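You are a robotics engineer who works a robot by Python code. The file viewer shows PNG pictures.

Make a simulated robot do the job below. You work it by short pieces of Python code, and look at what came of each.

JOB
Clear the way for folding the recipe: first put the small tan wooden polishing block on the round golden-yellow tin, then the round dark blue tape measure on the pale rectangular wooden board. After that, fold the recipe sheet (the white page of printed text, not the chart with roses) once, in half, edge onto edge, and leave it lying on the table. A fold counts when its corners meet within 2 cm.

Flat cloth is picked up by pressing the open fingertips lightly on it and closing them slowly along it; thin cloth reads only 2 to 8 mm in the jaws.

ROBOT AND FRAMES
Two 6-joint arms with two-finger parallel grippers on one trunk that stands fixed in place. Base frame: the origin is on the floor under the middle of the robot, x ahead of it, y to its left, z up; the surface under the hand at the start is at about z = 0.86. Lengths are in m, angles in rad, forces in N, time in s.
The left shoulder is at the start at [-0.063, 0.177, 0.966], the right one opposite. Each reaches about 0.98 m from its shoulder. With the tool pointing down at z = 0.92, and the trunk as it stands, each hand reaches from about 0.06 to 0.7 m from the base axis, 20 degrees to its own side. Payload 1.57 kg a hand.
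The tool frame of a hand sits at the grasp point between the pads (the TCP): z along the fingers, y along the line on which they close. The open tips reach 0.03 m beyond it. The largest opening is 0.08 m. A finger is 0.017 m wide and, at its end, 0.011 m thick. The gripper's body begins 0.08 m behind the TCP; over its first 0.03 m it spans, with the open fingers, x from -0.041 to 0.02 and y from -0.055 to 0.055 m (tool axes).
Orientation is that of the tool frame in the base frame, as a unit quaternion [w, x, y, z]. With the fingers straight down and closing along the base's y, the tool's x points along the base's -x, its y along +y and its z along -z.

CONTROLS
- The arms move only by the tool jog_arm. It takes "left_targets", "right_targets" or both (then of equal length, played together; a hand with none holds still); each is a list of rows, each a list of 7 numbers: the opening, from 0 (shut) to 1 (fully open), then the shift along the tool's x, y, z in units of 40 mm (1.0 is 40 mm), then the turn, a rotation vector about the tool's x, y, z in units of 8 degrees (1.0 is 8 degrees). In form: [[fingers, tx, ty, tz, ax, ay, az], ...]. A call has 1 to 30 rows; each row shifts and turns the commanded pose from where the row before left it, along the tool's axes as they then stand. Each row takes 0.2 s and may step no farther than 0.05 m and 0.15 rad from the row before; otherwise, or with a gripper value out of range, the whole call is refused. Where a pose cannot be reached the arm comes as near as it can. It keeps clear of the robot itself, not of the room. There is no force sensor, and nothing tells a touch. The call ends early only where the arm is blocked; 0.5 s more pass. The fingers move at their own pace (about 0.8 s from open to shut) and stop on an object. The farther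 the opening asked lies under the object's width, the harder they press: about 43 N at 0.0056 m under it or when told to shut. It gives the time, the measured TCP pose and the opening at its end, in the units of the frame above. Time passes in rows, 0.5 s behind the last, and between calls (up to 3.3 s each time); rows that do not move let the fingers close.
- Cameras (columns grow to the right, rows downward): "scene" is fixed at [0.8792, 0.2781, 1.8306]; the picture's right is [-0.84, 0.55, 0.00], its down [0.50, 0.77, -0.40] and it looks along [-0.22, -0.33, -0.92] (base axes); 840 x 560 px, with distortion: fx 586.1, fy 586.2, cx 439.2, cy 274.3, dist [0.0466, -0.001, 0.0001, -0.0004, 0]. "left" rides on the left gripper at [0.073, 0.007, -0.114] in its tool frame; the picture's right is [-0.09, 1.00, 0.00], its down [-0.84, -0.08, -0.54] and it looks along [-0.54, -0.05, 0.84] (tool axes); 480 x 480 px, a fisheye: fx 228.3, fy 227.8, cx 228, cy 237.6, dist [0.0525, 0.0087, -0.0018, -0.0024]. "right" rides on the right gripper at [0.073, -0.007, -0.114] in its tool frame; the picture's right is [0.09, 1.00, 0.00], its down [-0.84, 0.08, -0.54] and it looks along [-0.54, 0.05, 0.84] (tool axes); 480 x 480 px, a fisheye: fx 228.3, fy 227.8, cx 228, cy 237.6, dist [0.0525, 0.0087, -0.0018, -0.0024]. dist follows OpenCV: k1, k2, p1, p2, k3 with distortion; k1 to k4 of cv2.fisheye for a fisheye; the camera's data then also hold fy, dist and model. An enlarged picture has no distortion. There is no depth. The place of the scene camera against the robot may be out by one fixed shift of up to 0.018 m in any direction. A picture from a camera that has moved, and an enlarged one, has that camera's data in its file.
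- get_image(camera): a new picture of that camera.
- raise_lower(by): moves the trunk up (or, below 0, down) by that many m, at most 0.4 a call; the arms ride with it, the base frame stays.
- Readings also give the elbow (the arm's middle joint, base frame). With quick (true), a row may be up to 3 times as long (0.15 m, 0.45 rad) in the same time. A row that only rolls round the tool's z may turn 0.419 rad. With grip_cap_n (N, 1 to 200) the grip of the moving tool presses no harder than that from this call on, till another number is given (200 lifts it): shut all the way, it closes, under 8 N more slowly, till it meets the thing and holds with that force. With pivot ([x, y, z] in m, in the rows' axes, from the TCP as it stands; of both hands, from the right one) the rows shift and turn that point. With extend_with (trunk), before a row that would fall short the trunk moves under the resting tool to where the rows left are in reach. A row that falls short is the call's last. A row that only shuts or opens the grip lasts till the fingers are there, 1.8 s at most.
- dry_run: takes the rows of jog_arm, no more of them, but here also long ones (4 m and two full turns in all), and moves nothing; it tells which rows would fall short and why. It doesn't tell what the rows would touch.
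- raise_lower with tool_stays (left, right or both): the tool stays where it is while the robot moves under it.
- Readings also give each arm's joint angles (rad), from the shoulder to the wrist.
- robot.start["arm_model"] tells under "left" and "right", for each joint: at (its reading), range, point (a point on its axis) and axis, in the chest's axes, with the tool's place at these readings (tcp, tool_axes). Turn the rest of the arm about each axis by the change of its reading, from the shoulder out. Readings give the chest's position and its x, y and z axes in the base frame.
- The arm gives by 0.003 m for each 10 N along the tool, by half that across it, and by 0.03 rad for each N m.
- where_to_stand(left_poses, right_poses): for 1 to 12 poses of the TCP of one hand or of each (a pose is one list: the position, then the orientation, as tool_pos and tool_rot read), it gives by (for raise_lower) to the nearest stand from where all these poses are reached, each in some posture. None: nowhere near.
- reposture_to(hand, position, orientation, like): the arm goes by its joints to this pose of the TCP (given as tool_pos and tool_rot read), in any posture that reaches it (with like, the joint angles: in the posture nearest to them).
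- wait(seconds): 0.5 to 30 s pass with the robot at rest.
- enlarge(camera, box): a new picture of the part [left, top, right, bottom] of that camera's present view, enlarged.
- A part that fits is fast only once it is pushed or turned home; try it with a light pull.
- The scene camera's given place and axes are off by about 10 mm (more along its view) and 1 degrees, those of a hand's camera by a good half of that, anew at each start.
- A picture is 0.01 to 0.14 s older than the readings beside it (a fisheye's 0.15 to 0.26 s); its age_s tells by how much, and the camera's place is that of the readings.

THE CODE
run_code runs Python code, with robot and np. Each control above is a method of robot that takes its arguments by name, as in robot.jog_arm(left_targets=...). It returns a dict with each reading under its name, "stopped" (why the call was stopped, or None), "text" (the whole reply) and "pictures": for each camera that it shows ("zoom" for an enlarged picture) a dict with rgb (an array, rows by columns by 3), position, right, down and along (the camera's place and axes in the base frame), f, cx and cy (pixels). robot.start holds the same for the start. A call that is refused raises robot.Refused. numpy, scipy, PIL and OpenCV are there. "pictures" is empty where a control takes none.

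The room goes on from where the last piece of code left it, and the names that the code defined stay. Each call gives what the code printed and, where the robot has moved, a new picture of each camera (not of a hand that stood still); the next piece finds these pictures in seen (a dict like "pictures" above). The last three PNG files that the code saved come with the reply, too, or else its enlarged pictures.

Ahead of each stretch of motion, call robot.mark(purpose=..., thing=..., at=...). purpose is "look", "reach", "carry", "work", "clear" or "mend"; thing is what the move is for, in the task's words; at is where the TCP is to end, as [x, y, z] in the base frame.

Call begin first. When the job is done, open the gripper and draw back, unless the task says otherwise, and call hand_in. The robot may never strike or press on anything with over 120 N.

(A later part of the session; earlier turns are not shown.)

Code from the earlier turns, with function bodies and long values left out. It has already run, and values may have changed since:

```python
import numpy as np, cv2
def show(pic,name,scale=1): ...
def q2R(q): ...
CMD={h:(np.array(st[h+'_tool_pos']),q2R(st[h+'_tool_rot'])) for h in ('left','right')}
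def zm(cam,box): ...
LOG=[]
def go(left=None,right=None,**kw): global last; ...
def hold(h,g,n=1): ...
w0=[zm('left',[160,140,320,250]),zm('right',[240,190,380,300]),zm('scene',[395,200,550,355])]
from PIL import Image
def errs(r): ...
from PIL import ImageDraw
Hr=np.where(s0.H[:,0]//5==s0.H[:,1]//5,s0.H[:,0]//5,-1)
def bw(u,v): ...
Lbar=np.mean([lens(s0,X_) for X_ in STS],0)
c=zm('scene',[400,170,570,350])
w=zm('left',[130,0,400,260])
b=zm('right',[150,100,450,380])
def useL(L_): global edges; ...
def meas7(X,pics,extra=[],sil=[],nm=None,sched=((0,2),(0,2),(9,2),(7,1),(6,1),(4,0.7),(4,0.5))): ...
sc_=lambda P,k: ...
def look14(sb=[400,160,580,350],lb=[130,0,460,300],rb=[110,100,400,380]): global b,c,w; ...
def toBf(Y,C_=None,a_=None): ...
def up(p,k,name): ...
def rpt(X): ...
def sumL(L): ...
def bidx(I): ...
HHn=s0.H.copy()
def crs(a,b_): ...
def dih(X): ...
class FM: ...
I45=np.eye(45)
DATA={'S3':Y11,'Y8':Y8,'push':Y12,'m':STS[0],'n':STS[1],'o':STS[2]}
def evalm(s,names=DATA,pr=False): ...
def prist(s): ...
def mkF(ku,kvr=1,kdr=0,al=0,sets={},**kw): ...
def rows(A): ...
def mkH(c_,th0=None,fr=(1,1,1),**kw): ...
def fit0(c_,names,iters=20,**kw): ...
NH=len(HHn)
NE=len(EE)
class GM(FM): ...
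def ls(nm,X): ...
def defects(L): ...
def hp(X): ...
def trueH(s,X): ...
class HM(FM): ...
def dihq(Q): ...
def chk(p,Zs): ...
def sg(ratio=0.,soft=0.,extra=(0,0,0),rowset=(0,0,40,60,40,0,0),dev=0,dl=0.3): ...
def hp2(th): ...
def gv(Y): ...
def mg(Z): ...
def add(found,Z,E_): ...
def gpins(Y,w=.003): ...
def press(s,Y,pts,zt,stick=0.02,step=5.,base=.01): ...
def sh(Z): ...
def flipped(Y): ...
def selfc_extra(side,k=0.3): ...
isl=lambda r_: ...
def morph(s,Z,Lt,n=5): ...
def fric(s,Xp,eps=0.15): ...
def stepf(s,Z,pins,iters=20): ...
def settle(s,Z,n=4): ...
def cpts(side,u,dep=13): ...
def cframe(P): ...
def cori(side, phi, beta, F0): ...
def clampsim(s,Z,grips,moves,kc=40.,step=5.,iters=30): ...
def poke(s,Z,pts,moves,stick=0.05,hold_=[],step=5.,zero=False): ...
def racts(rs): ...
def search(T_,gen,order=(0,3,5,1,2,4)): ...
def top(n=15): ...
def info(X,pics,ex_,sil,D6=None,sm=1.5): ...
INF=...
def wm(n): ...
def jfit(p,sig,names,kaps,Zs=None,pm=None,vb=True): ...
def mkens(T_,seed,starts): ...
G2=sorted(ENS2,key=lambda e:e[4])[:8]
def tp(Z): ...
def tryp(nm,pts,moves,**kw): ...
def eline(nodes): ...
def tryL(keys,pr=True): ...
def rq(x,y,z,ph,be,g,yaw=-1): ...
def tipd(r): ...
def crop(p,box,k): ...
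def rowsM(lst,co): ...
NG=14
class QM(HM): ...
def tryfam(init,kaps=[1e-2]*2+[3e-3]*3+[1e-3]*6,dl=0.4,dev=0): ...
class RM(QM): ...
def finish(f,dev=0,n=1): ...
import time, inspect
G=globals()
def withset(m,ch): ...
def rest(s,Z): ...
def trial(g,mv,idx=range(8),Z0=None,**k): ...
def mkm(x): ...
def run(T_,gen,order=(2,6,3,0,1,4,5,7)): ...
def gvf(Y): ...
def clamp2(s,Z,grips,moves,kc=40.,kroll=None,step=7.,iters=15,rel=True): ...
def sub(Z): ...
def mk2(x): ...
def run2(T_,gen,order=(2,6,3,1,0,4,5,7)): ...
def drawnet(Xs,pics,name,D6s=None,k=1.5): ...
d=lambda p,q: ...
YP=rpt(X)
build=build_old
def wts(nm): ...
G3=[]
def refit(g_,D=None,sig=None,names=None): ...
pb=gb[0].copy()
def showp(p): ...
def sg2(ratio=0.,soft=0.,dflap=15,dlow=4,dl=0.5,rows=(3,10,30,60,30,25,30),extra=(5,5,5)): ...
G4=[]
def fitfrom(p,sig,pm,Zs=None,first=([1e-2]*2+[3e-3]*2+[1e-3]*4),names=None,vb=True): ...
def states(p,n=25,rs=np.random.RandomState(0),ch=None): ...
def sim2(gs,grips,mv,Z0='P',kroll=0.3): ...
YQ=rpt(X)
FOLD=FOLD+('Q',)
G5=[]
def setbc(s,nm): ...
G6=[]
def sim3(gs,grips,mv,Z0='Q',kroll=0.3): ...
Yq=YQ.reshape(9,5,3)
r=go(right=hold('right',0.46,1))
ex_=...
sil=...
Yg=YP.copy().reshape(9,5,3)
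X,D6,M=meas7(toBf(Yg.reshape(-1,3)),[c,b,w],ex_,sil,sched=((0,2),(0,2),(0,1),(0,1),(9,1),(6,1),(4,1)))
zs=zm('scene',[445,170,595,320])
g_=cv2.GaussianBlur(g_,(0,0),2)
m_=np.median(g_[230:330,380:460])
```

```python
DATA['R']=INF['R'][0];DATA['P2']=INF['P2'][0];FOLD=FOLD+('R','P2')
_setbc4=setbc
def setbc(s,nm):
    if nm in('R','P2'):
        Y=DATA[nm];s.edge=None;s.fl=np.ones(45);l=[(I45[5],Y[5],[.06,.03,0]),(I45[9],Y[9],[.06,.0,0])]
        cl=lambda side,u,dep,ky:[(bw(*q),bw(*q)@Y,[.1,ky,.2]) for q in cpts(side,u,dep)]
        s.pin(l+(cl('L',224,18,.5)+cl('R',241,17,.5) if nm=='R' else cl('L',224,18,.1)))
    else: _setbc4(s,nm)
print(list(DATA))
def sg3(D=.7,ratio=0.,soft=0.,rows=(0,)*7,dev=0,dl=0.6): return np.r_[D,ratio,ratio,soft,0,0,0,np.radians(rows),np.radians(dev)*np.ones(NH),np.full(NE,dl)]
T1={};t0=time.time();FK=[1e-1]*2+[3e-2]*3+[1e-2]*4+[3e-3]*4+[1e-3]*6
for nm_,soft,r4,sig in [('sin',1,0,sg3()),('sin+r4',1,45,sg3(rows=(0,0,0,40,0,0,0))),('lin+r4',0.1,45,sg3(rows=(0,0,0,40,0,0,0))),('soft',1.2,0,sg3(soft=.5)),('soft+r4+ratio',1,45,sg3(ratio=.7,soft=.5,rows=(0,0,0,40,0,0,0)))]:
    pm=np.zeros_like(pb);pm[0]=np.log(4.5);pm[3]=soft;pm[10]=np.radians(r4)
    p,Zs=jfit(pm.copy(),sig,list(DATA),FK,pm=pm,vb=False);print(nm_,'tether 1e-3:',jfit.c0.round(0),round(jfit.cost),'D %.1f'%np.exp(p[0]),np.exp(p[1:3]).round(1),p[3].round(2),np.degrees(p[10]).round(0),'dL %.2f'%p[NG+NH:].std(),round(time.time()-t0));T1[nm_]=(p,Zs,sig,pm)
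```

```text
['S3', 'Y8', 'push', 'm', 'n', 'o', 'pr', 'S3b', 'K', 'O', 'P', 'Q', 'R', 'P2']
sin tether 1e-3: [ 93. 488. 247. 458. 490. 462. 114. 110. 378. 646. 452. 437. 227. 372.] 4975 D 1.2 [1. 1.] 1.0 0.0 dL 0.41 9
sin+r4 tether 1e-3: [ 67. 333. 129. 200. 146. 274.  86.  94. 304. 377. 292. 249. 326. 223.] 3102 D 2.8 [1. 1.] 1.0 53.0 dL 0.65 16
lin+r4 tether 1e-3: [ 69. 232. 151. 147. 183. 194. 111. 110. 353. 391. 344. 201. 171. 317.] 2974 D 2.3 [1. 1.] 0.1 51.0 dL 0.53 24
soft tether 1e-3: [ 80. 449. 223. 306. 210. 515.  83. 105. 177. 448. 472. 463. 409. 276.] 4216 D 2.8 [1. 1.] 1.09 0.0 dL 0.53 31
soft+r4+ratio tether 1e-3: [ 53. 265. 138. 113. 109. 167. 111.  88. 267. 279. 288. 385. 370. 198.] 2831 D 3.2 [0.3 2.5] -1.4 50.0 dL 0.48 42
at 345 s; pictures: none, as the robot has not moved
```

```python
print(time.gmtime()[3:5])
TR=np.array([t_ for i in range(8) for j in range(4) for t_ in ((i*5+j,i*5+j+5,i*5+j+1),(i*5+j+6,i*5+j+1,i*5+j+5))])
def layerc(top,k=0.3,gap=1.8):
    """vertical contact between the vertices of one layer and the triangles of the other"""
    tv=np.where(top==1)[0];bv=np.where(top==-1)[0];Tt=TR[(top[TR]>=0).all(1)&((top[TR]==1).sum(1)>=2)];Tb=TR[(top[TR]<=0).all(1)&((top[TR]==-1).sum(1)>=2)]
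    def f(X,En,G_,H):
        for vs,Ts,sg_ in ((tv,Tb,1),(bv,Tt,-1)):
            A=X[Ts[:,0]];e1=X[Ts[:,1]]-A;e2=X[Ts[:,2]]-A;det=e1[:,0]*e2[:,1]-e1[:,1]*e2[:,0];det=np.where(np.abs(det)<300,np.nan,det);d=X[vs][:,None,:]-A[None]
            a=(d[...,0]*e2[:,1]-d[...,1]*e2[:,0])/det;b_=(e1[:,0]*d[...,1]-e1[:,1]*d[...,0])/det;m=np.nan_to_num(np.minimum(np.minimum(a,b_),1-a-b_),nan=-9);j=m.argmax(1)
            for n,v in enumerate(vs):
                t=j[n]
                if m[n,t]<-0.25: continue
                g=sg_*(d[n,t,2]-a[n,t]*e1[t,2]-b_[n,t]*e2[t,2])-gap
                if g<0:
                    N=np.cross(e1[t],e2[t]);N=sg_*N/N[2];ii=np.r_[v,Ts[t]];J=np.array([1,-(1-a[n,t]-b_[n,t]),-a[n,t],-b_[n,t]])[:,None]*N;En+=0.5*k*g*g;G_[ii]+=k*g*J
                    if H is not None: jj=(ii[:,None]*3+np.arange(3)).ravel();H[np.ix_(jj,jj)]+=k*np.outer(J.ravel(),J.ravel())
        return En,G_,H
    return f
isc2=np.array([abs(h_[0]-h_[1])==5 and h_[0]%5==2 for h_ in HHn])
def longfold(p,side,rc=50,seed=0,r4=None):
    s=build(p,'S3b');s.teth=None;s.fl=np.ones(45);s.th0=s.th0.copy();s.th0[isc2]+=np.radians(rc)
    if r4 is not None: s.th0[Hr==4]*=r4
    prof=np.array([(0,1),(52.5,1),(98,27),(52.5,53),(3,30)]);Z=np.zeros((9,5,3));Z[:,:,0]=-37.125*np.arange(9)[:,None]
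    if side=='R': Z[:,:,1]=-prof[:,0];Z[:,:,2]=prof[:,1];top=np.tile([-1,-1,0,1,1],9)
    else: Z[:,:,1]=prof[::-1,0];Z[:,:,2]=prof[::-1,1];top=np.tile([1,1,0,-1,-1],9)
    Z=Z.reshape(45,3)+np.random.RandomState(seed).randn(45,3)*[0,0,2.];tv=[4,24,44] if side=='R' else [0,20,40];bv=[5,35] if side=='R' else [9,39]
    base=[(I45[bv[0]],Z[bv[0]],[.003,.003,0]),(I45[bv[1]],Z[bv[1]],[0,.003,0])];s.extra=layerc(top);T0=Z.copy()
    for k in (0.02,0.004,0.001):
        s.pin(base+[(I45[v],np.r_[T0[v,:2],10],[0,k,k]) for v in tv]);Z=s.relax(Z,iters=60,maxstep=2.)
    s.pin(base);Z=s.relax(Z,iters=200,maxstep=2.);sg_=1 if side=='R' else -1
    d1=(Z[4]-Z[0])*sg_*[1,sg_,1];d2=(Z[44]-Z[40])*sg_*[1,sg_,1];return Z,d1,d2
Zt=np.zeros((9,5,3));Zt[:,:,0]=-37.125*np.arange(9)[:,None];Zt[:,:,1]=-52.5*np.arange(5);Zt[:,3:,2]=[10,20];print('sign check',np.degrees(dih(Zt.reshape(45,3))[0][isc2]).round(0))
t0=time.time()
ENS=[('G6-0',G6[0][0]),('G6-3',G6[3][0]),('G5-4',G5[4][0]),('G3-9',G3[9][0]),('G4-2',G4[2][0]),('G2-1',G2[1][0]),('G2-3',G2[3][0]),('sin+r4',T1['sin+r4'][0]),('lin+r4',T1['lin+r4'][0])]
for nm_,p in ENS:
    for side in 'RL':
        o=[]
        for rc in (0,50):
            Z,d1,d2=longfold(p,side,rc);o.append('rc%d %s %.0f %s %.0f h%.0f'%(rc,d1.round(0),np.linalg.norm(d1),d2.round(0),np.linalg.norm(d2),Z[:,2].max()))
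        print(nm_,side,' | '.join(o))
print(time.time()-t0)
```

```text
(19, 11)
sign check [11. 11. 11. 11. 11. 11. 11. 11.]
G6-0 R rc0 [-0. -0.  2.] 2 [ 0. -6. 36.] 37 h37 | rc50 [-0. -0.  2.] 2 [ 2. -5. 32.] 32 h44
G6-0 L rc0 [-0.  0.  4.] 4 [ 1. -0. 22.] 22 h29 | rc50 [-1.  0. 11.] 11 [ 5.  0. 24.] 25 h35
G6-3 R rc0 [ 0. -0.  2.] 2 [ 2.  1. 26.] 27 h27 | rc50 [-1. -0.  6.] 6 [-2. -2. 28.] 28 h29
G6-3 L rc0 [-2.  0.  5.] 5 [ 2. -2. 21.] 21 h26 | rc50 [-0.  0.  3.] 3 [ 3. -1. 16.] 16 h27
G5-4 R rc0 [-0. -0.  2.] 2 [ 1. -5. 29.] 30 h45 | rc50 [ -16. -196.   48.] 202 [ -18. -196.  -54.] 204 h58
G5-4 L rc0 [-0.  0.  2.] 2 [ 2. -0. 19.] 19 h31 | rc50 [  11. -196.  -48.] 202 [  13. -196.   54.] 204 h58
G3-9 R rc0 [0. 0. 2.] 2 [ 1.  1. 19.] 19 h31 | rc50 [ -15. -201.   18.] 202 [ -17. -193.  -55.] 202 h57
G3-9 L rc0 [-0.  0.  2.] 2 [ 0. -1.  9.] 10 h23 | rc50 [-1. -1.  2.] 2 [ 0. -2. 11.] 11 h26
G4-2 R rc0 [-1. -1.  3.] 3 [  6. -11.  63.] 64 h64 | rc50 [ -10. -196.   45.] 201 [  -8. -203.  -40.] 207 h57
G4-2 L rc0 [0. 1. 2.] 2 [ 2. -1. 19.] 19 h28 | rc50 [  12. -196.  -45.] 201 [  10. -203.   40.] 207 h57
G2-1 R rc0 [  -9. -208.    4.] 208 [ -11. -201.  -39.] 205 h46 | rc50 [ -10. -205.   20.] 206 [ -12. -201.  -40.] 205 h47
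G2-1 L rc0 [  -2. -208.   -4.] 208 [   0. -202.   39.] 205 h46 | rc50 [   0. -205.  -20.] 206 [   2. -201.   40.] 205 h47
G2-3 R rc0 [ -10. -209.    1.] 209 [ -12. -200.  -42.] 205 h47 | rc50 [ -14. -206.    6.] 207 [ -18. -194.  -53.] 202 h56
G2-3 L rc0 [  -2. -209.    5.] 209 [   1. -199.   45.] 204 h49 | rc50 [  -1. -206.   -6.] 207 [   3. -195.   53.] 202 h56
sin+r4 R rc0 [ 1. -1.  2.] 2 [0. 1. 2.] 2 h29 | rc50 [ 2. -1.  2.] 3 [1. 1. 2.] 2 h31
sin+r4 L rc0 [-0.  1.  2.] 2 [ 2. -1.  2.] 3 h32 | rc50 [-1.  1.  2.] 2 [ 2. -1.  2.] 3 h31
lin+r4 R rc0 [10. 45.  0.] 46 [12. 79.  0.] 79 h52 | rc50 [ 4. -4.  3.] 6 [4. 4. 2.] 6 h36
lin+r4 L rc0 [  -2. -208.  -20.] 209 [   5. -196.   53.] 203 h54 | rc50 [-2.  0.  2.] 3 [ 0. -6.  6.] 8 h36
7.063957452774048
at 345 s; pictures: none, as the robot has not moved
```

```python
print(len(LOG))
for i,r_ in enumerate(LOG[:75]):
    print(i,r_.get('clock'),'L',np.round(np.array(r_['left_tool_pos'])*1000).astype(int),round(r_['left_width']*1000),'R',np.round(np.array(r_['right_tool_pos'])*1000).astype(int),round(r_['right_width']*1000),''.join(k[0] for k in r_['pictures']))
```

```text
119
0 3.1 L [650  57 947] 80 R [ 516 -180 1123] 80 
1 6.3 L [668  36 895] 59 R [ 516 -180 1123] 80 
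2 7.7 L [668  34 935] 59 R [ 516 -180 1122] 80 
3 10.5 L [840 224 916] 59 R [ 516 -180 1123] 80 
4 11.0 L [840 224 915] 59 R [ 516 -178 1122] 80 
5 11.8 L [841 224 912] 80 R [ 517 -178 1122] 80 
6 16.1 L [471  45 946] 40 R [ 510 -192  935] 80 
7 18.4 L [471  45 946] 40 R [ 512 -179  893] 70 
8 22.0 L [471  45 946] 40 R [ 812 -112  912] 70 
9 22.4 L [471  45 946] 40 R [ 811 -112  912] 70 
10 23.1 L [471  45 946] 40 R [ 810 -111  911] 80 
11 27.3 L [471  45 946] 40 R [ 482 -120  944] 40 
12 29.1 L [507  47 892] 40 R [ 518 -118  891] 40 
13 31.1 L [456  43 891] 40 R [ 458 -122  891] 40 
14 32.1 L [456  43 909] 40 R [ 458 -123  909] 40 
15 35.6 L [683  38 888] 0 R [392 -38 877] 40 
16 38.0 L [683  38 888] 0 R [393 -39 881] 2 
17 40.4 L [683  38 888] 0 R [455 -39 986] 2 
18 43.6 L [684  38 888] 0 R [636 -40 961] 2 
19 45.4 L [684  38 888] 0 R [655 -39 956] 68 
20 48.0 L [564  96 944] 0 R [659 -40 921] 80 
21 50.0 L [564  96 943] 0 R [642 -35 912] 80 
22 52.3 L [557  35 903] 0 R [635 -33 912] 80 
23 53.7 L [555  34 888] 0 R [633 -38 908] 80 
24 56.7 L [554  34 888] 0 R [ 554 -101  891] 0 
25 59.8 L [551  47 927] 27 R [ 551 -101  929] 24 
26 62.4 L [551   2 889] 0 R [548 -66 891] 0 
27 70.3 L [552   2 933] 0 R [550 -68 935] 0 
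28 73.6 L [594 114 958] 80 R [619 -41 906] 0 
29 75.5 L [594 114 958] 80 R [615 -40 952] 0 
30 81.1 L [594 114 959] 80 R [608  -8 900] 0 
31 84.4 L [511   8 889] 0 R [589  -7 899] 0 
32 87.5 L [511   8 889] 0 R [591 -11 945] 0 
33 90.3 L [600 130 961] 80 R [ 652 -157  897] 0 
34 91.8 L [600 130 961] 80 R [ 650 -148  896] 0 
35 93.8 L [600 130 961] 80 R [ 651 -162  898] 0 
36 108.8 L [600 130 961] 80 R [579   7 917] 80 
37 111.5 L [600 130 961] 80 R [562   4 891] 80 
38 113.8 L [600 130 961] 80 R [551   4 892] 59 
39 116.8 L [600 130 961] 80 R [570   5 945] 80 
40 123.2 L [600 130 961] 80 R [578   2 894] 80 
41 125.3 L [600 130 961] 80 R [589  -8 895] 80 
42 130.3 L [621 121 911] 0 R [670 -28 912] 0 
43 131.9 L [616 105 893] 0 R [674 -26 889] 0 
44 133.8 L [617  88 892] 0 R [674 -26 889] 0 
45 135.6 L [625  78 892] 0 R [674 -26 889] 0 
46 138.4 L [624  74 890] 0 R [659 -16 893] 0 
47 140.8 L [624  74 890] 0 R [675 -25 893] 0 
48 145.7 L [537  28 913] 0 R [676 -26 891] 0 
49 151.7 L [596  69 888] 0 R [650 -20 896] 0 
50 153.1 L [596  69 888] 0 R [656 -47 928] 0 
51 156.1 L [600 140 946] 0 R [656 -47 927] 0 
52 160.2 L [607 110 910] 20 R [675 -26 889] 0 
53 163.7 L [612  78 901] 2 R [675 -26 889] 0 
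54 165.4 L [607  76 921] 2 R [675 -26 889] 0 
55 168.3 L [627  74 897] 15 R [672 -73 952] 0 
56 170.5 L [621 121 907] 24 R [550  23 956] 0 
57 173.0 L [622 121 906] 24 R [552  23 894] 0 
58 175.4 L [622 121 906] 24 R [549  24 955] 0 
59 179.1 L [613  77 897] 21 R [ 602 -153  890] 0 
60 183.1 L [670  67 903] 2 R [ 602 -153  890] 0 
61 185.7 L [627  75 897] 20 R [ 602 -154  890] 0 
62 189.1 L [654  72 894] 2 R [ 602 -153  890] 0 
63 190.1 L [654  72 894] 12 R [ 602 -154  890] 0 
64 193.4 L [626  81 898] 2 R [ 602 -154  890] 0 
65 197.7 L [495  59 989] 2 R [ 602 -154  890] 0 
66 201.0 L [397  42 900] 2 R [ 601 -153  888] 0 
67 202.1 L [396  42 900] 36 R [ 602 -154  888] 0 
68 204.2 L [391  75 904] 40 R [ 602 -155  901] 0 
69 208.5 L [393   6 885] 4 R [525 -12 891] 0 
70 211.0 L [374   7 888] 3 R [524 -12 890] 0 
71 213.0 L [372   8 886] 3 R [521 -13 891] 0 
72 219.3 L [367   8 887] 2 R [521 -12 891] 0 
73 220.5 L [364   8 887] 2 R [522 -12 891] 0 
74 221.8 L [362   9 888] 2 R [521 -12 890] 0
at 345 s; pictures: none, as the robot has not moved
```

```python
def ispic(v): return isinstance(v,dict) and 'rgb' in v and 'position' in v
names=[(k,v['rgb'].shape[:2],v.get('cam')) for k,v in G.items() if ispic(v)]
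print(len(names));print(names)
print([(k,len(v)) for k,v in G.items() if isinstance(v,(list,tuple)) and len(v) and all(ispic(x) for x in v)])
print([(k,list(v)[:6]) for k,v in G.items() if isinstance(v,dict) and len(v) and all(ispic(x) for x in v.values())])
print([i for i,r_ in enumerate(LOG) if r_['pictures']])
```

```text
106
[('L', (480, 480), 'left'), ('LT', (480, 480), 'left'), ('sb', (564, 840), 'scene'), ('lf', (480, 480), 'left'), ('rf', (480, 480), 'right'), ('pic', (480, 480), 'left'), ('b', (480, 480), 'right'), ('sm', (564, 840), 'scene'), ('rm', (480, 480), 'right'), ('l2', (480, 480), 'left'), ('lfull', (480, 480), 'left'), ('b2', (480, 480), 'right'), ('r3p', (480, 480), 'right'), ('l3p', (480, 480), 'left'), ('s3p', (564, 840), 'scene'), ('e0', (480, 480), 'left'), ('c', (564, 840), 'scene'), ('lf_', (480, 480), 'left'), ('c2', (564, 840), 'scene'), ('a3', (480, 480), 'left'), ('a4', (480, 480), 'left'), ('b5', (480, 480), 'right'), ('a5', (480, 480), 'left'), ('c5', (564, 840), 'scene'), ('a6', (480, 480), 'left'), ('r0', (480, 480), None), ('z1', (480, 480), 'right'), ('z2', (480, 480), 'left'), ('a_held', (480, 480), 'left'), ('b_held', (480, 480), 'right'), ('c_held', (564, 840), 'scene'), ('zB', (480, 480), 'left'), ('zL', (480, 480), 'left'), ('zA', (480, 480), 'left'), ('c_free', (564, 840), 'scene'), ('b_free', (480, 480), 'right'), ('cc', (564, 840), 'scene'), ('rz', (480, 480), 'right'), ('sz', (564, 840), 'scene'), ('lz', (480, 480), 'left'), ('zs', (564, 840), 'scene'), ('pa', (480, 480), 'left'), ('pc', (564, 840), 'scene'), ('p317', (480, 480), 'left'), ('p332', (480, 480), 'left'), ('p349', (480, 480), 'left'), ('w1', (480, 480), 'left'), ('rf_', (480, 480), 'right'), ('sz2', (564, 840), 'scene'), ('rz2', (480, 480), 'right'), ('aL', (480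, 480), 'left'), ('cS', (564, 840), 'scene'), ('bR', (480, 480), 'right'), ('aL2', (480, 480), 'left'), ('cS2', (564, 840), 'scene'), ('e1', (480, 480), 'right'), ('e3', (480, 480), 'right'), ('zz', (480, 480), 'right'), ('c3', (564, 840), 'scene'), ('w', (480, 480), 'left'), ('bb', (480, 480), 'right'), ('scz', (564, 840), 'scene'), ('wf', (480, 480), 'left'), ('cz', (564, 840), 'scene'), ('bz', (480, 480), 'right'), ('wz', (480, 480), 'left'), ('t1', (480, 480), 'right'), ('cur', (480, 480), None), ('ps', (564, 840), 'scene'), ('wz1', (480, 480), 'left'), ('wz2', (480, 480), 'left'), ('wz0', (480, 480), 'left'), ('ce', (564, 840), 'scene'), ('w_', (480, 480), 'left'), ('b1', (480, 480), 'right'), ('b3', (480, 480), 'right'), ('cM', (564, 840), 'scene'), ('bM', (480, 480), 'right'), ('wM', (480, 480), 'left'), ('bM2', (480, 480), 'right'), ('bM3', (480, 480), 'right'), ('bM4', (480, 480), 'right'), ('cU', (564, 840), 'scene'), ('bU', (480, 480), 'right'), ('c1', (564, 840), 'scene'), ('cU2', (564, 840), 'scene'), ('bU2', (480, 480), 'right'), ('wU2', (480, 480), 'left'), ('cR', (564, 840), 'scene'), ('wR', (480, 480), 'left'), ('cF', (564, 840), 'scene'), ('bF', (480, 480), 'right'), ('wF', (480, 480), 'left'), ('wl', (480, 480), 'left'), ('br', (480, 480), 'right'), ('wl2', (480, 480), 'left'), ('cH', (564, 840), 'scene'), ('wH', (480, 480), 'left'), ('bH', (480, 480), 'right'), ('l0', (480, 480), None), ('z3', (480, 480), 'left'), ('zl', (480, 480), 'left'), ('c0', (564, 840), 'scene'), ('w0_', (480, 480), 'left'), ('b0', (480, 480), 'right'), ('zr', (480, 480), 'right')]
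[('pre', 3), ('w0', 3), ('pin1', 3), ('st2', 3), ('prs', 3), ('st3', 3), ('st4', 3), ('st5', 3), ('st6', 3), ('st7', 3), ('st8', 3), ('pics', 3), ('K', 3), ('pb_', 2), ('pc_', 2), ('pd_', 2), ('pe_', 2), ('pf_', 2), ('ph_', 2), ('pi_', 2), ('picsF', 5), ('picsM', 4), ('lf__', 1), ('picsN', 4), ('picsN2', 5), ('picsU', 3), ('picsV', 3), ('picsR', 3), ('picsG', 3), ('S12', 3), ('picsH', 3), ('picsPush', 3), ('picsP', 3), ('picsB', 3), ('K0', 3), ('K1', 3), ('K2', 3), ('K3', 3), ('K4', 3), ('KH', 3), ('K5', 3), ('picsK', 3), ('K6', 3), ('picsP2', 3)]
[('seen', ['scene', 'right', 'left']), ('f0', ['c', 'w', 'b', 'c1', 'b1', 'w1']), ('base2', ['a', 'c', 'w']), ('held2', ['a', 'c', 'w']), ('st9', ['a', 'c', 'w']), ('heldA', ['b', 'c', 'w']), ('heldB', ['b', 'c', 'w', 'wf']), ('heldO', ['c', 'b', 'w']), ('free0', ['c', 'c1', 'c2', 'b', 'b1', 'w']), ('taut', ['c', 'b', 'w', 'c1', 'bf']), ('taut2', ['c', 'b', 'w', 'bf']), ('rel', ['c', 'b', 'w', 'bf']), ('now', ['c', 'bf', 'c2', 'b', 'w']), ('free1', ['c', 'b', 'b1', 'b2', 'w']), ('st1', ['c', 'b', 'w']), ('cr', ['c', 'w', 'b', 'c1', 'w1', 'b1']), ('up2', ['c', 'w', 'b', 'c1', 'b1', 'w1']), ('h60', ['c', 'w', 'b']), ('pr1', ['c', 'w', 'b', 'bf'])]
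[]
at 345 s; pictures: none, as the robot has not moved
```

```python
order=['a_held','b_held','c_held','c_free','b_free','pre','w0','pin1','st2','prs','st3','st4','st5','st6','st7','st8']
def tl(p,lab,sz=330):
    a=p['rgb'];a=a[:,138:702] if a.shape[1]>600 else a;im=Image.fromarray(a).resize((sz,sz),Image.LANCZOS);ImageDraw.Draw(im).text((4,4),lab,fill='yellow');return np.array(im)
ts=[]
for k in order:
    v=G[k]
    for j,p in enumerate([v] if ispic(v) else v): ts.append(tl(p,'%s %s'%(k,p.get('cam'))))
    if k=='b_free': ts.append(ts[-1]*0)
while len(ts)%6: ts.append(ts[0]*0)
rows_=[np.hstack(ts[i:i+6]) for i in range(0,len(ts),6)]
show(np.vstack(rows_[:4]),'c.png');show(np.vstack(rows_[4:]),'l.png')
```

```text
at 345 s; pictures: c.png, l.png
```

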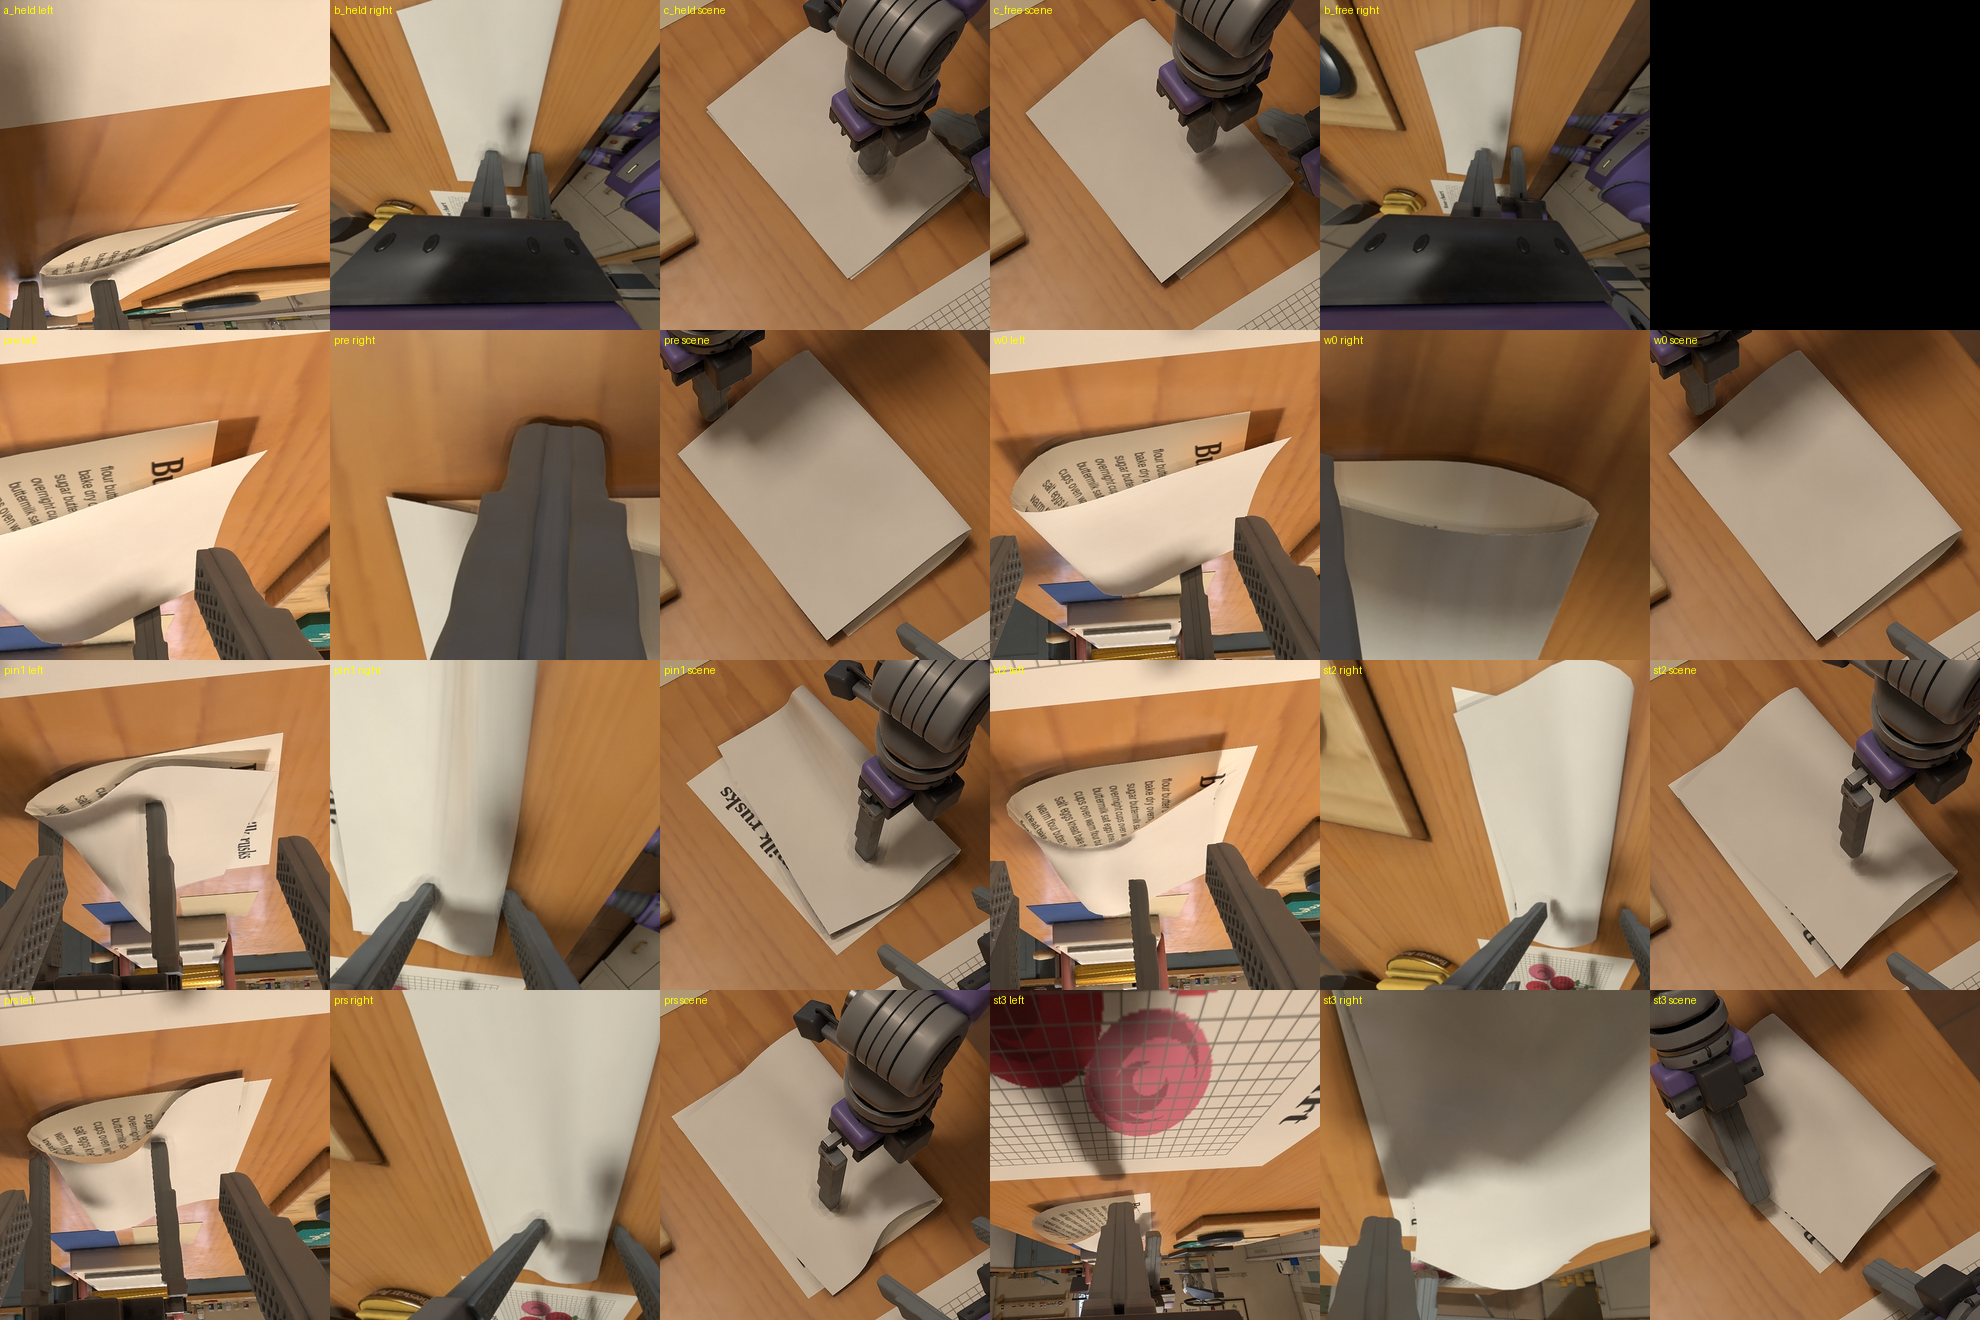

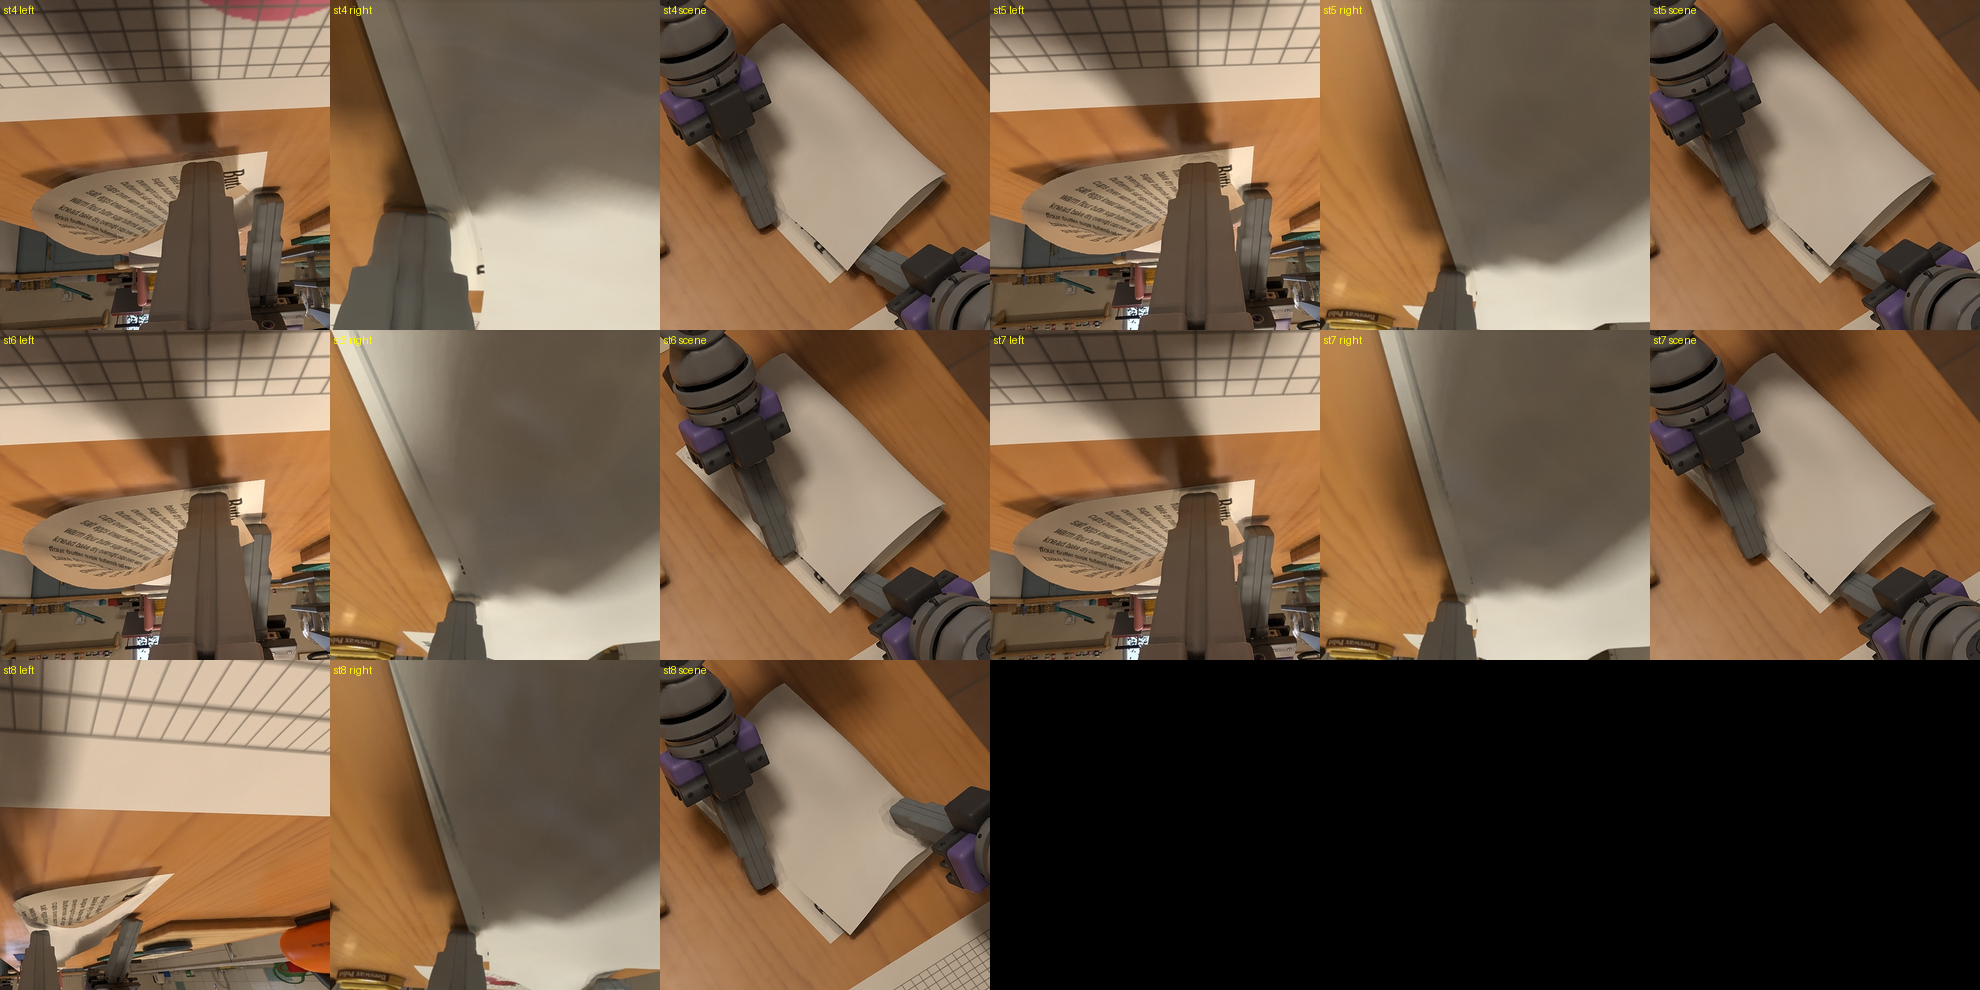

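```python
for i,r_ in enumerate(LOG):
    if i<75: continue
    tips=[np.round((np.array(r_[h+'_tool_pos'])+0.03*q2R(r_[h+'_tool_rot'])[:,2])*1000).astype(int) for h in ('left','right')]
    print(i,r_.get('clock'),'L tip',tips[0],round(r_['left_width']*1000),'R tip',tips[1],round(r_['right_width']*1000))
order=['st9','base2','held2','f0','heldA','heldB','heldO','free0','taut','rel','now','free1','st1','cr','up2','h60','pr1','picsG','S12','picsH','picsPush','picsP','picsB']
ts=[]
for k in order:
    v=G[k];v=list(v.values()) if isinstance(v,dict) else v
    for cam in ('scene','left'):
        p=[q for q in v if q.get('cam')==cam];ts.append(tl(p[0],k,245) if p else np.zeros((245,245,3),np.uint8))
while len(ts)%8: ts.append(ts[0]*0)
show(np.vstack([np.hstack(ts[i:i+8]) for i in range(0,len(ts),8)]),'c.png')
```

```text
75 222.7 L tip [358 -19 877] 2 R tip [517   2 864] 0
76 224.8 L tip [367 -19 877] 2 R tip [478  -2 896] 0
77 228.3 L tip [357 -21 874] 2 R tip [465  -3 866] 0
78 229.8 L tip [353 -21 874] 2 R tip [462  -4 865] 0
79 233.6 L tip [353 -22 872] 44 R tip [ 549 -153  901] 0
80 242.6 L tip [352 -22 872] 44 R tip [545 -71 861] 80
81 245.4 L tip [357  46 887] 44 R tip [493 -70 862] 80
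82 248.1 L tip [357  46 888] 44 R tip [579 -67 861] 80
83 260.2 L tip [389   7 878] 44 R tip [ 653 -134  866] 0
84 266.6 L tip [477   9 992] 2 R tip [ 652 -134  867] 0
85 270.6 L tip [632  14 896] 2 R tip [ 651 -134  867] 0
86 273.7 L tip [541  11 993] 2 R tip [ 651 -134  867] 0
87 275.8 L tip [541  11 993] 2 R tip [ 595 -208  899] 0
88 277.8 L tip [593  13 980] 2 R tip [ 595 -208  900] 0
89 279.1 L tip [593  14 980] 31 R tip [ 595 -208  900] 0
90 281.6 L tip [636  -4 919] 25 R tip [ 595 -208  900] 0
91 285.1 L tip [651  55 904] 28 R tip [ 595 -208  900] 0
92 288.6 L tip [651  55 904] 28 R tip [ 506 -114  867] 0
93 291.0 L tip [651  55 904] 28 R tip [ 523 -120  917] 0
94 295.1 L tip [604  23 896] 22 R tip [ 566 -146  892] 22
95 295.8 L tip [604  22 896] 2 R tip [ 566 -146  892] 2
96 297.2 L tip [602  23 896] 2 R tip [ 567 -148  892] 2
97 298.7 L tip [601  23 895] 2 R tip [ 566 -147  892] 2
98 301.6 L tip [604  22 895] 24 R tip [ 566 -147  892] 24
99 302.6 L tip [604  22 895] 35 R tip [ 566 -147  892] 35
100 304.6 L tip [604  22 895] 35 R tip [ 558 -173  896] 35
101 307.2 L tip [604  22 895] 35 R tip [ 662 -158  870] 0
102 309.5 L tip [604  22 895] 35 R tip [ 628 -148  870] 0
103 311.4 L tip [611  57 898] 35 R tip [ 628 -149  870] 0
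104 313.3 L tip [611  57 898] 35 R tip [ 647 -154  871] 0
105 317.1 L tip [600  25 896] 27 R tip [ 543 -131  891] 26
106 319.2 L tip [599  25 905] 2 R tip [ 544 -131  900] 2
107 320.5 L tip [601  27 904] 2 R tip [ 541 -134  901] 2
108 322.2 L tip [601  28 904] 2 R tip [ 541 -135  901] 2
109 324.1 L tip [600  27 904] 2 R tip [ 540 -136  902] 2
110 325.8 L tip [599  27 904] 2 R tip [ 543 -134  901] 2
111 327.6 L tip [601  27 904] 2 R tip [ 542 -135  901] 2
112 328.8 L tip [600  25 905] 2 R tip [ 543 -133  901] 2
113 331.2 L tip [598  27 894] 2 R tip [ 542 -132  890] 2
114 333.8 L tip [598  24 897] 36 R tip [ 542 -131  894] 34
115 336.3 L tip [570  34 905] 2 R tip [ 542 -131  894] 34
116 341.0 L tip [593  29 913] 2 R tip [ 559 -139  908] 2
117 343.1 L tip [550  43 906] 2 R tip [ 517 -125  900] 2
118 344.2 L tip [549  43 906] 2 R tip [ 517 -125  901] 37
at 345 s; pictures: c.png
```

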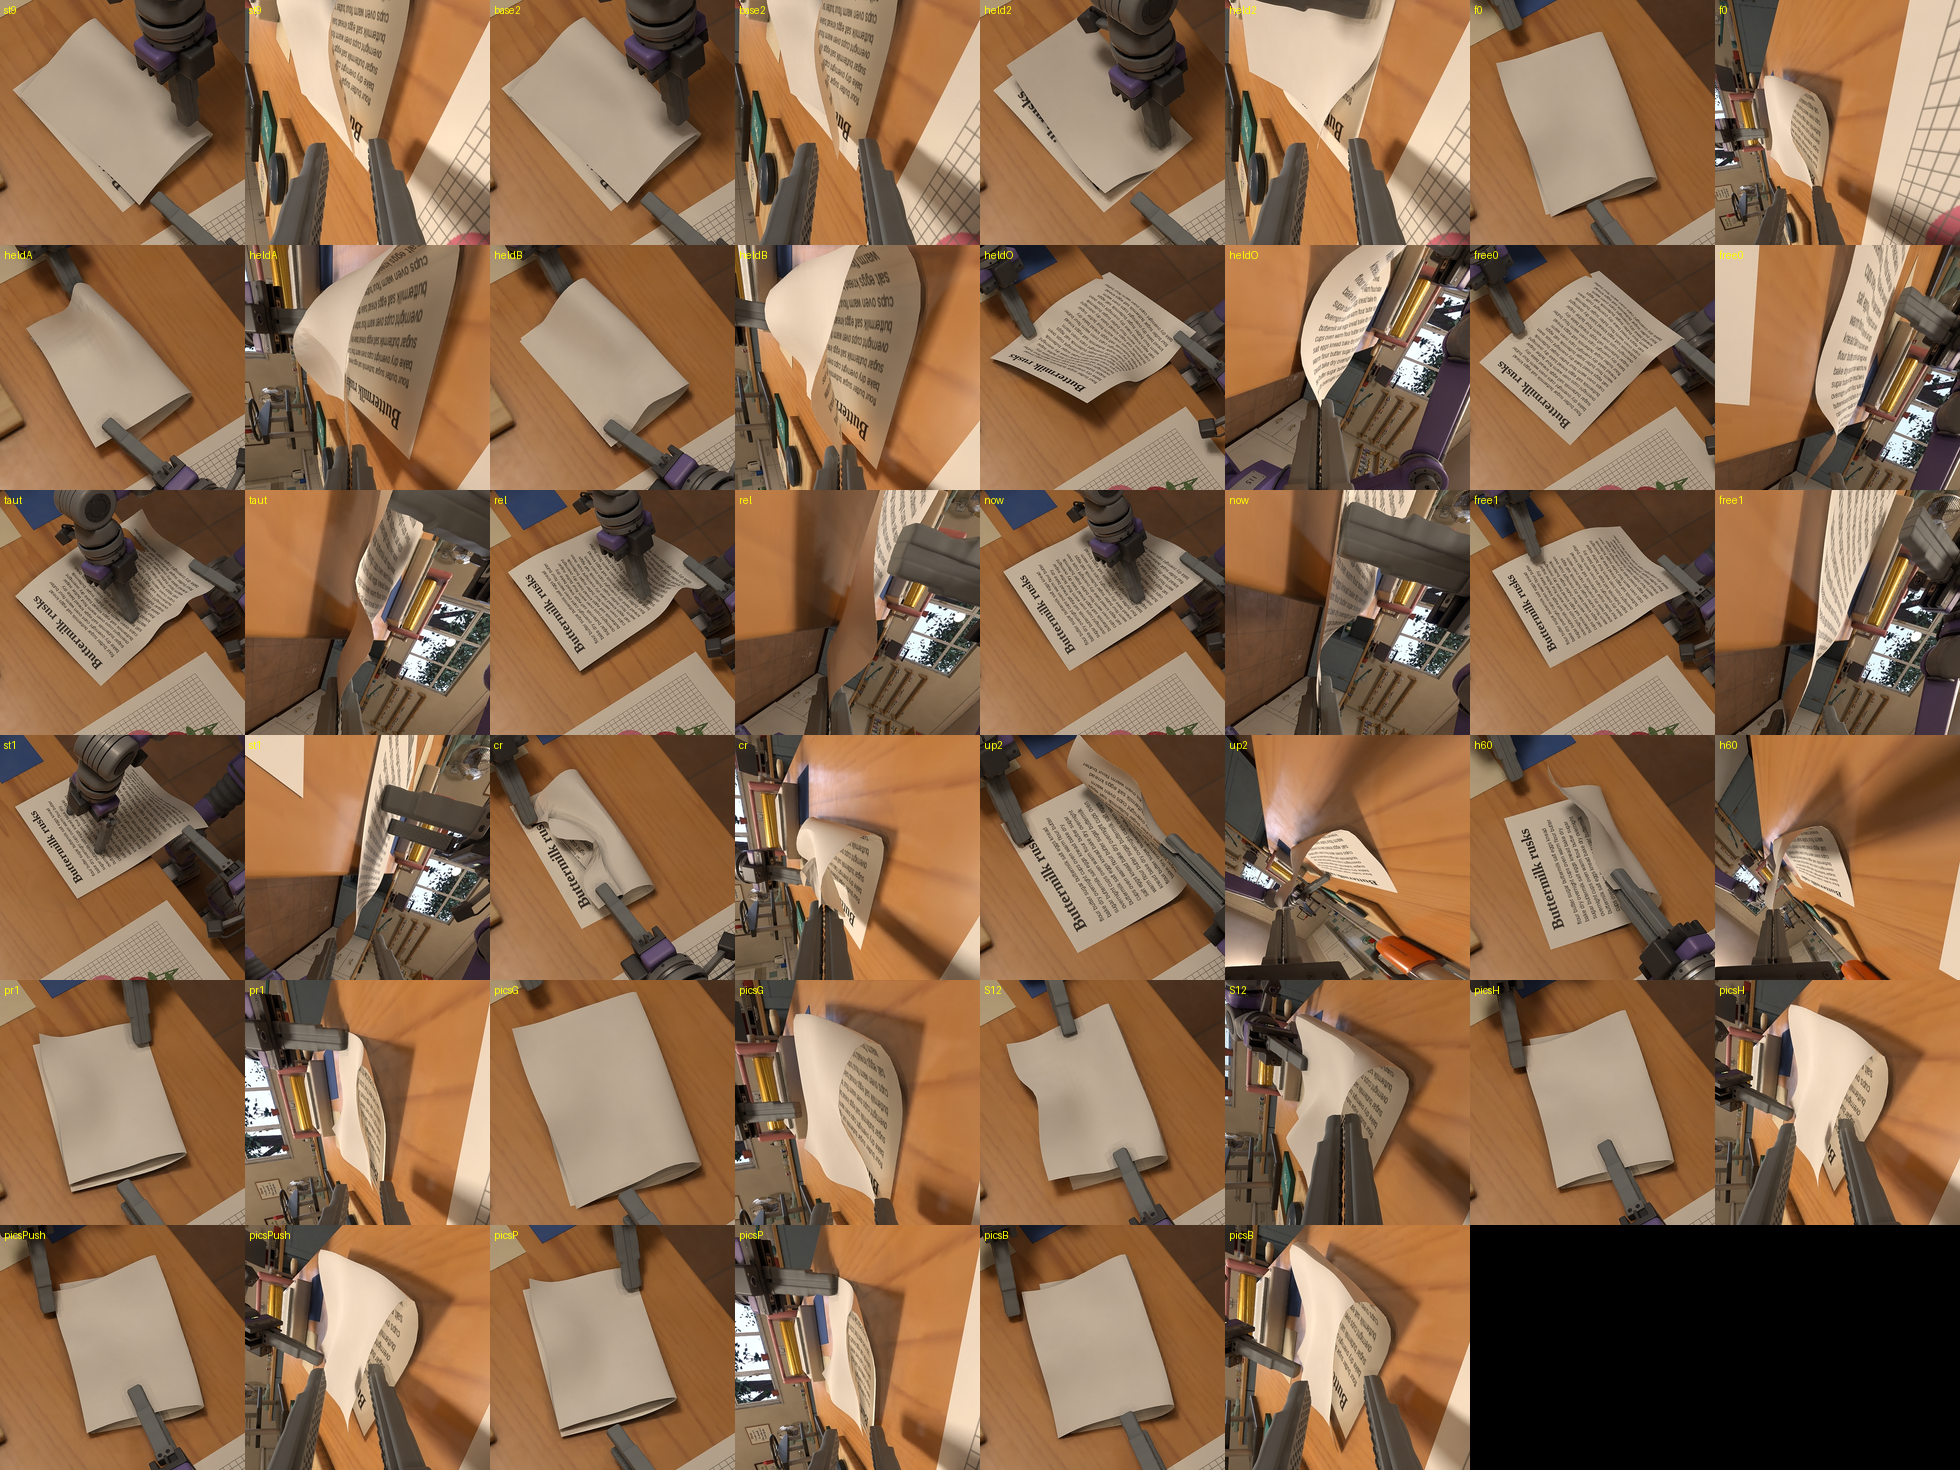

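```python
wl_,wr_,wc_=w0
up(wl_,2,'l.png');up(wr_,2,'r.png');up(wc_,1.5,'c.png')
```

```text
at 345 s; pictures: l.png, r.png, c.png
```

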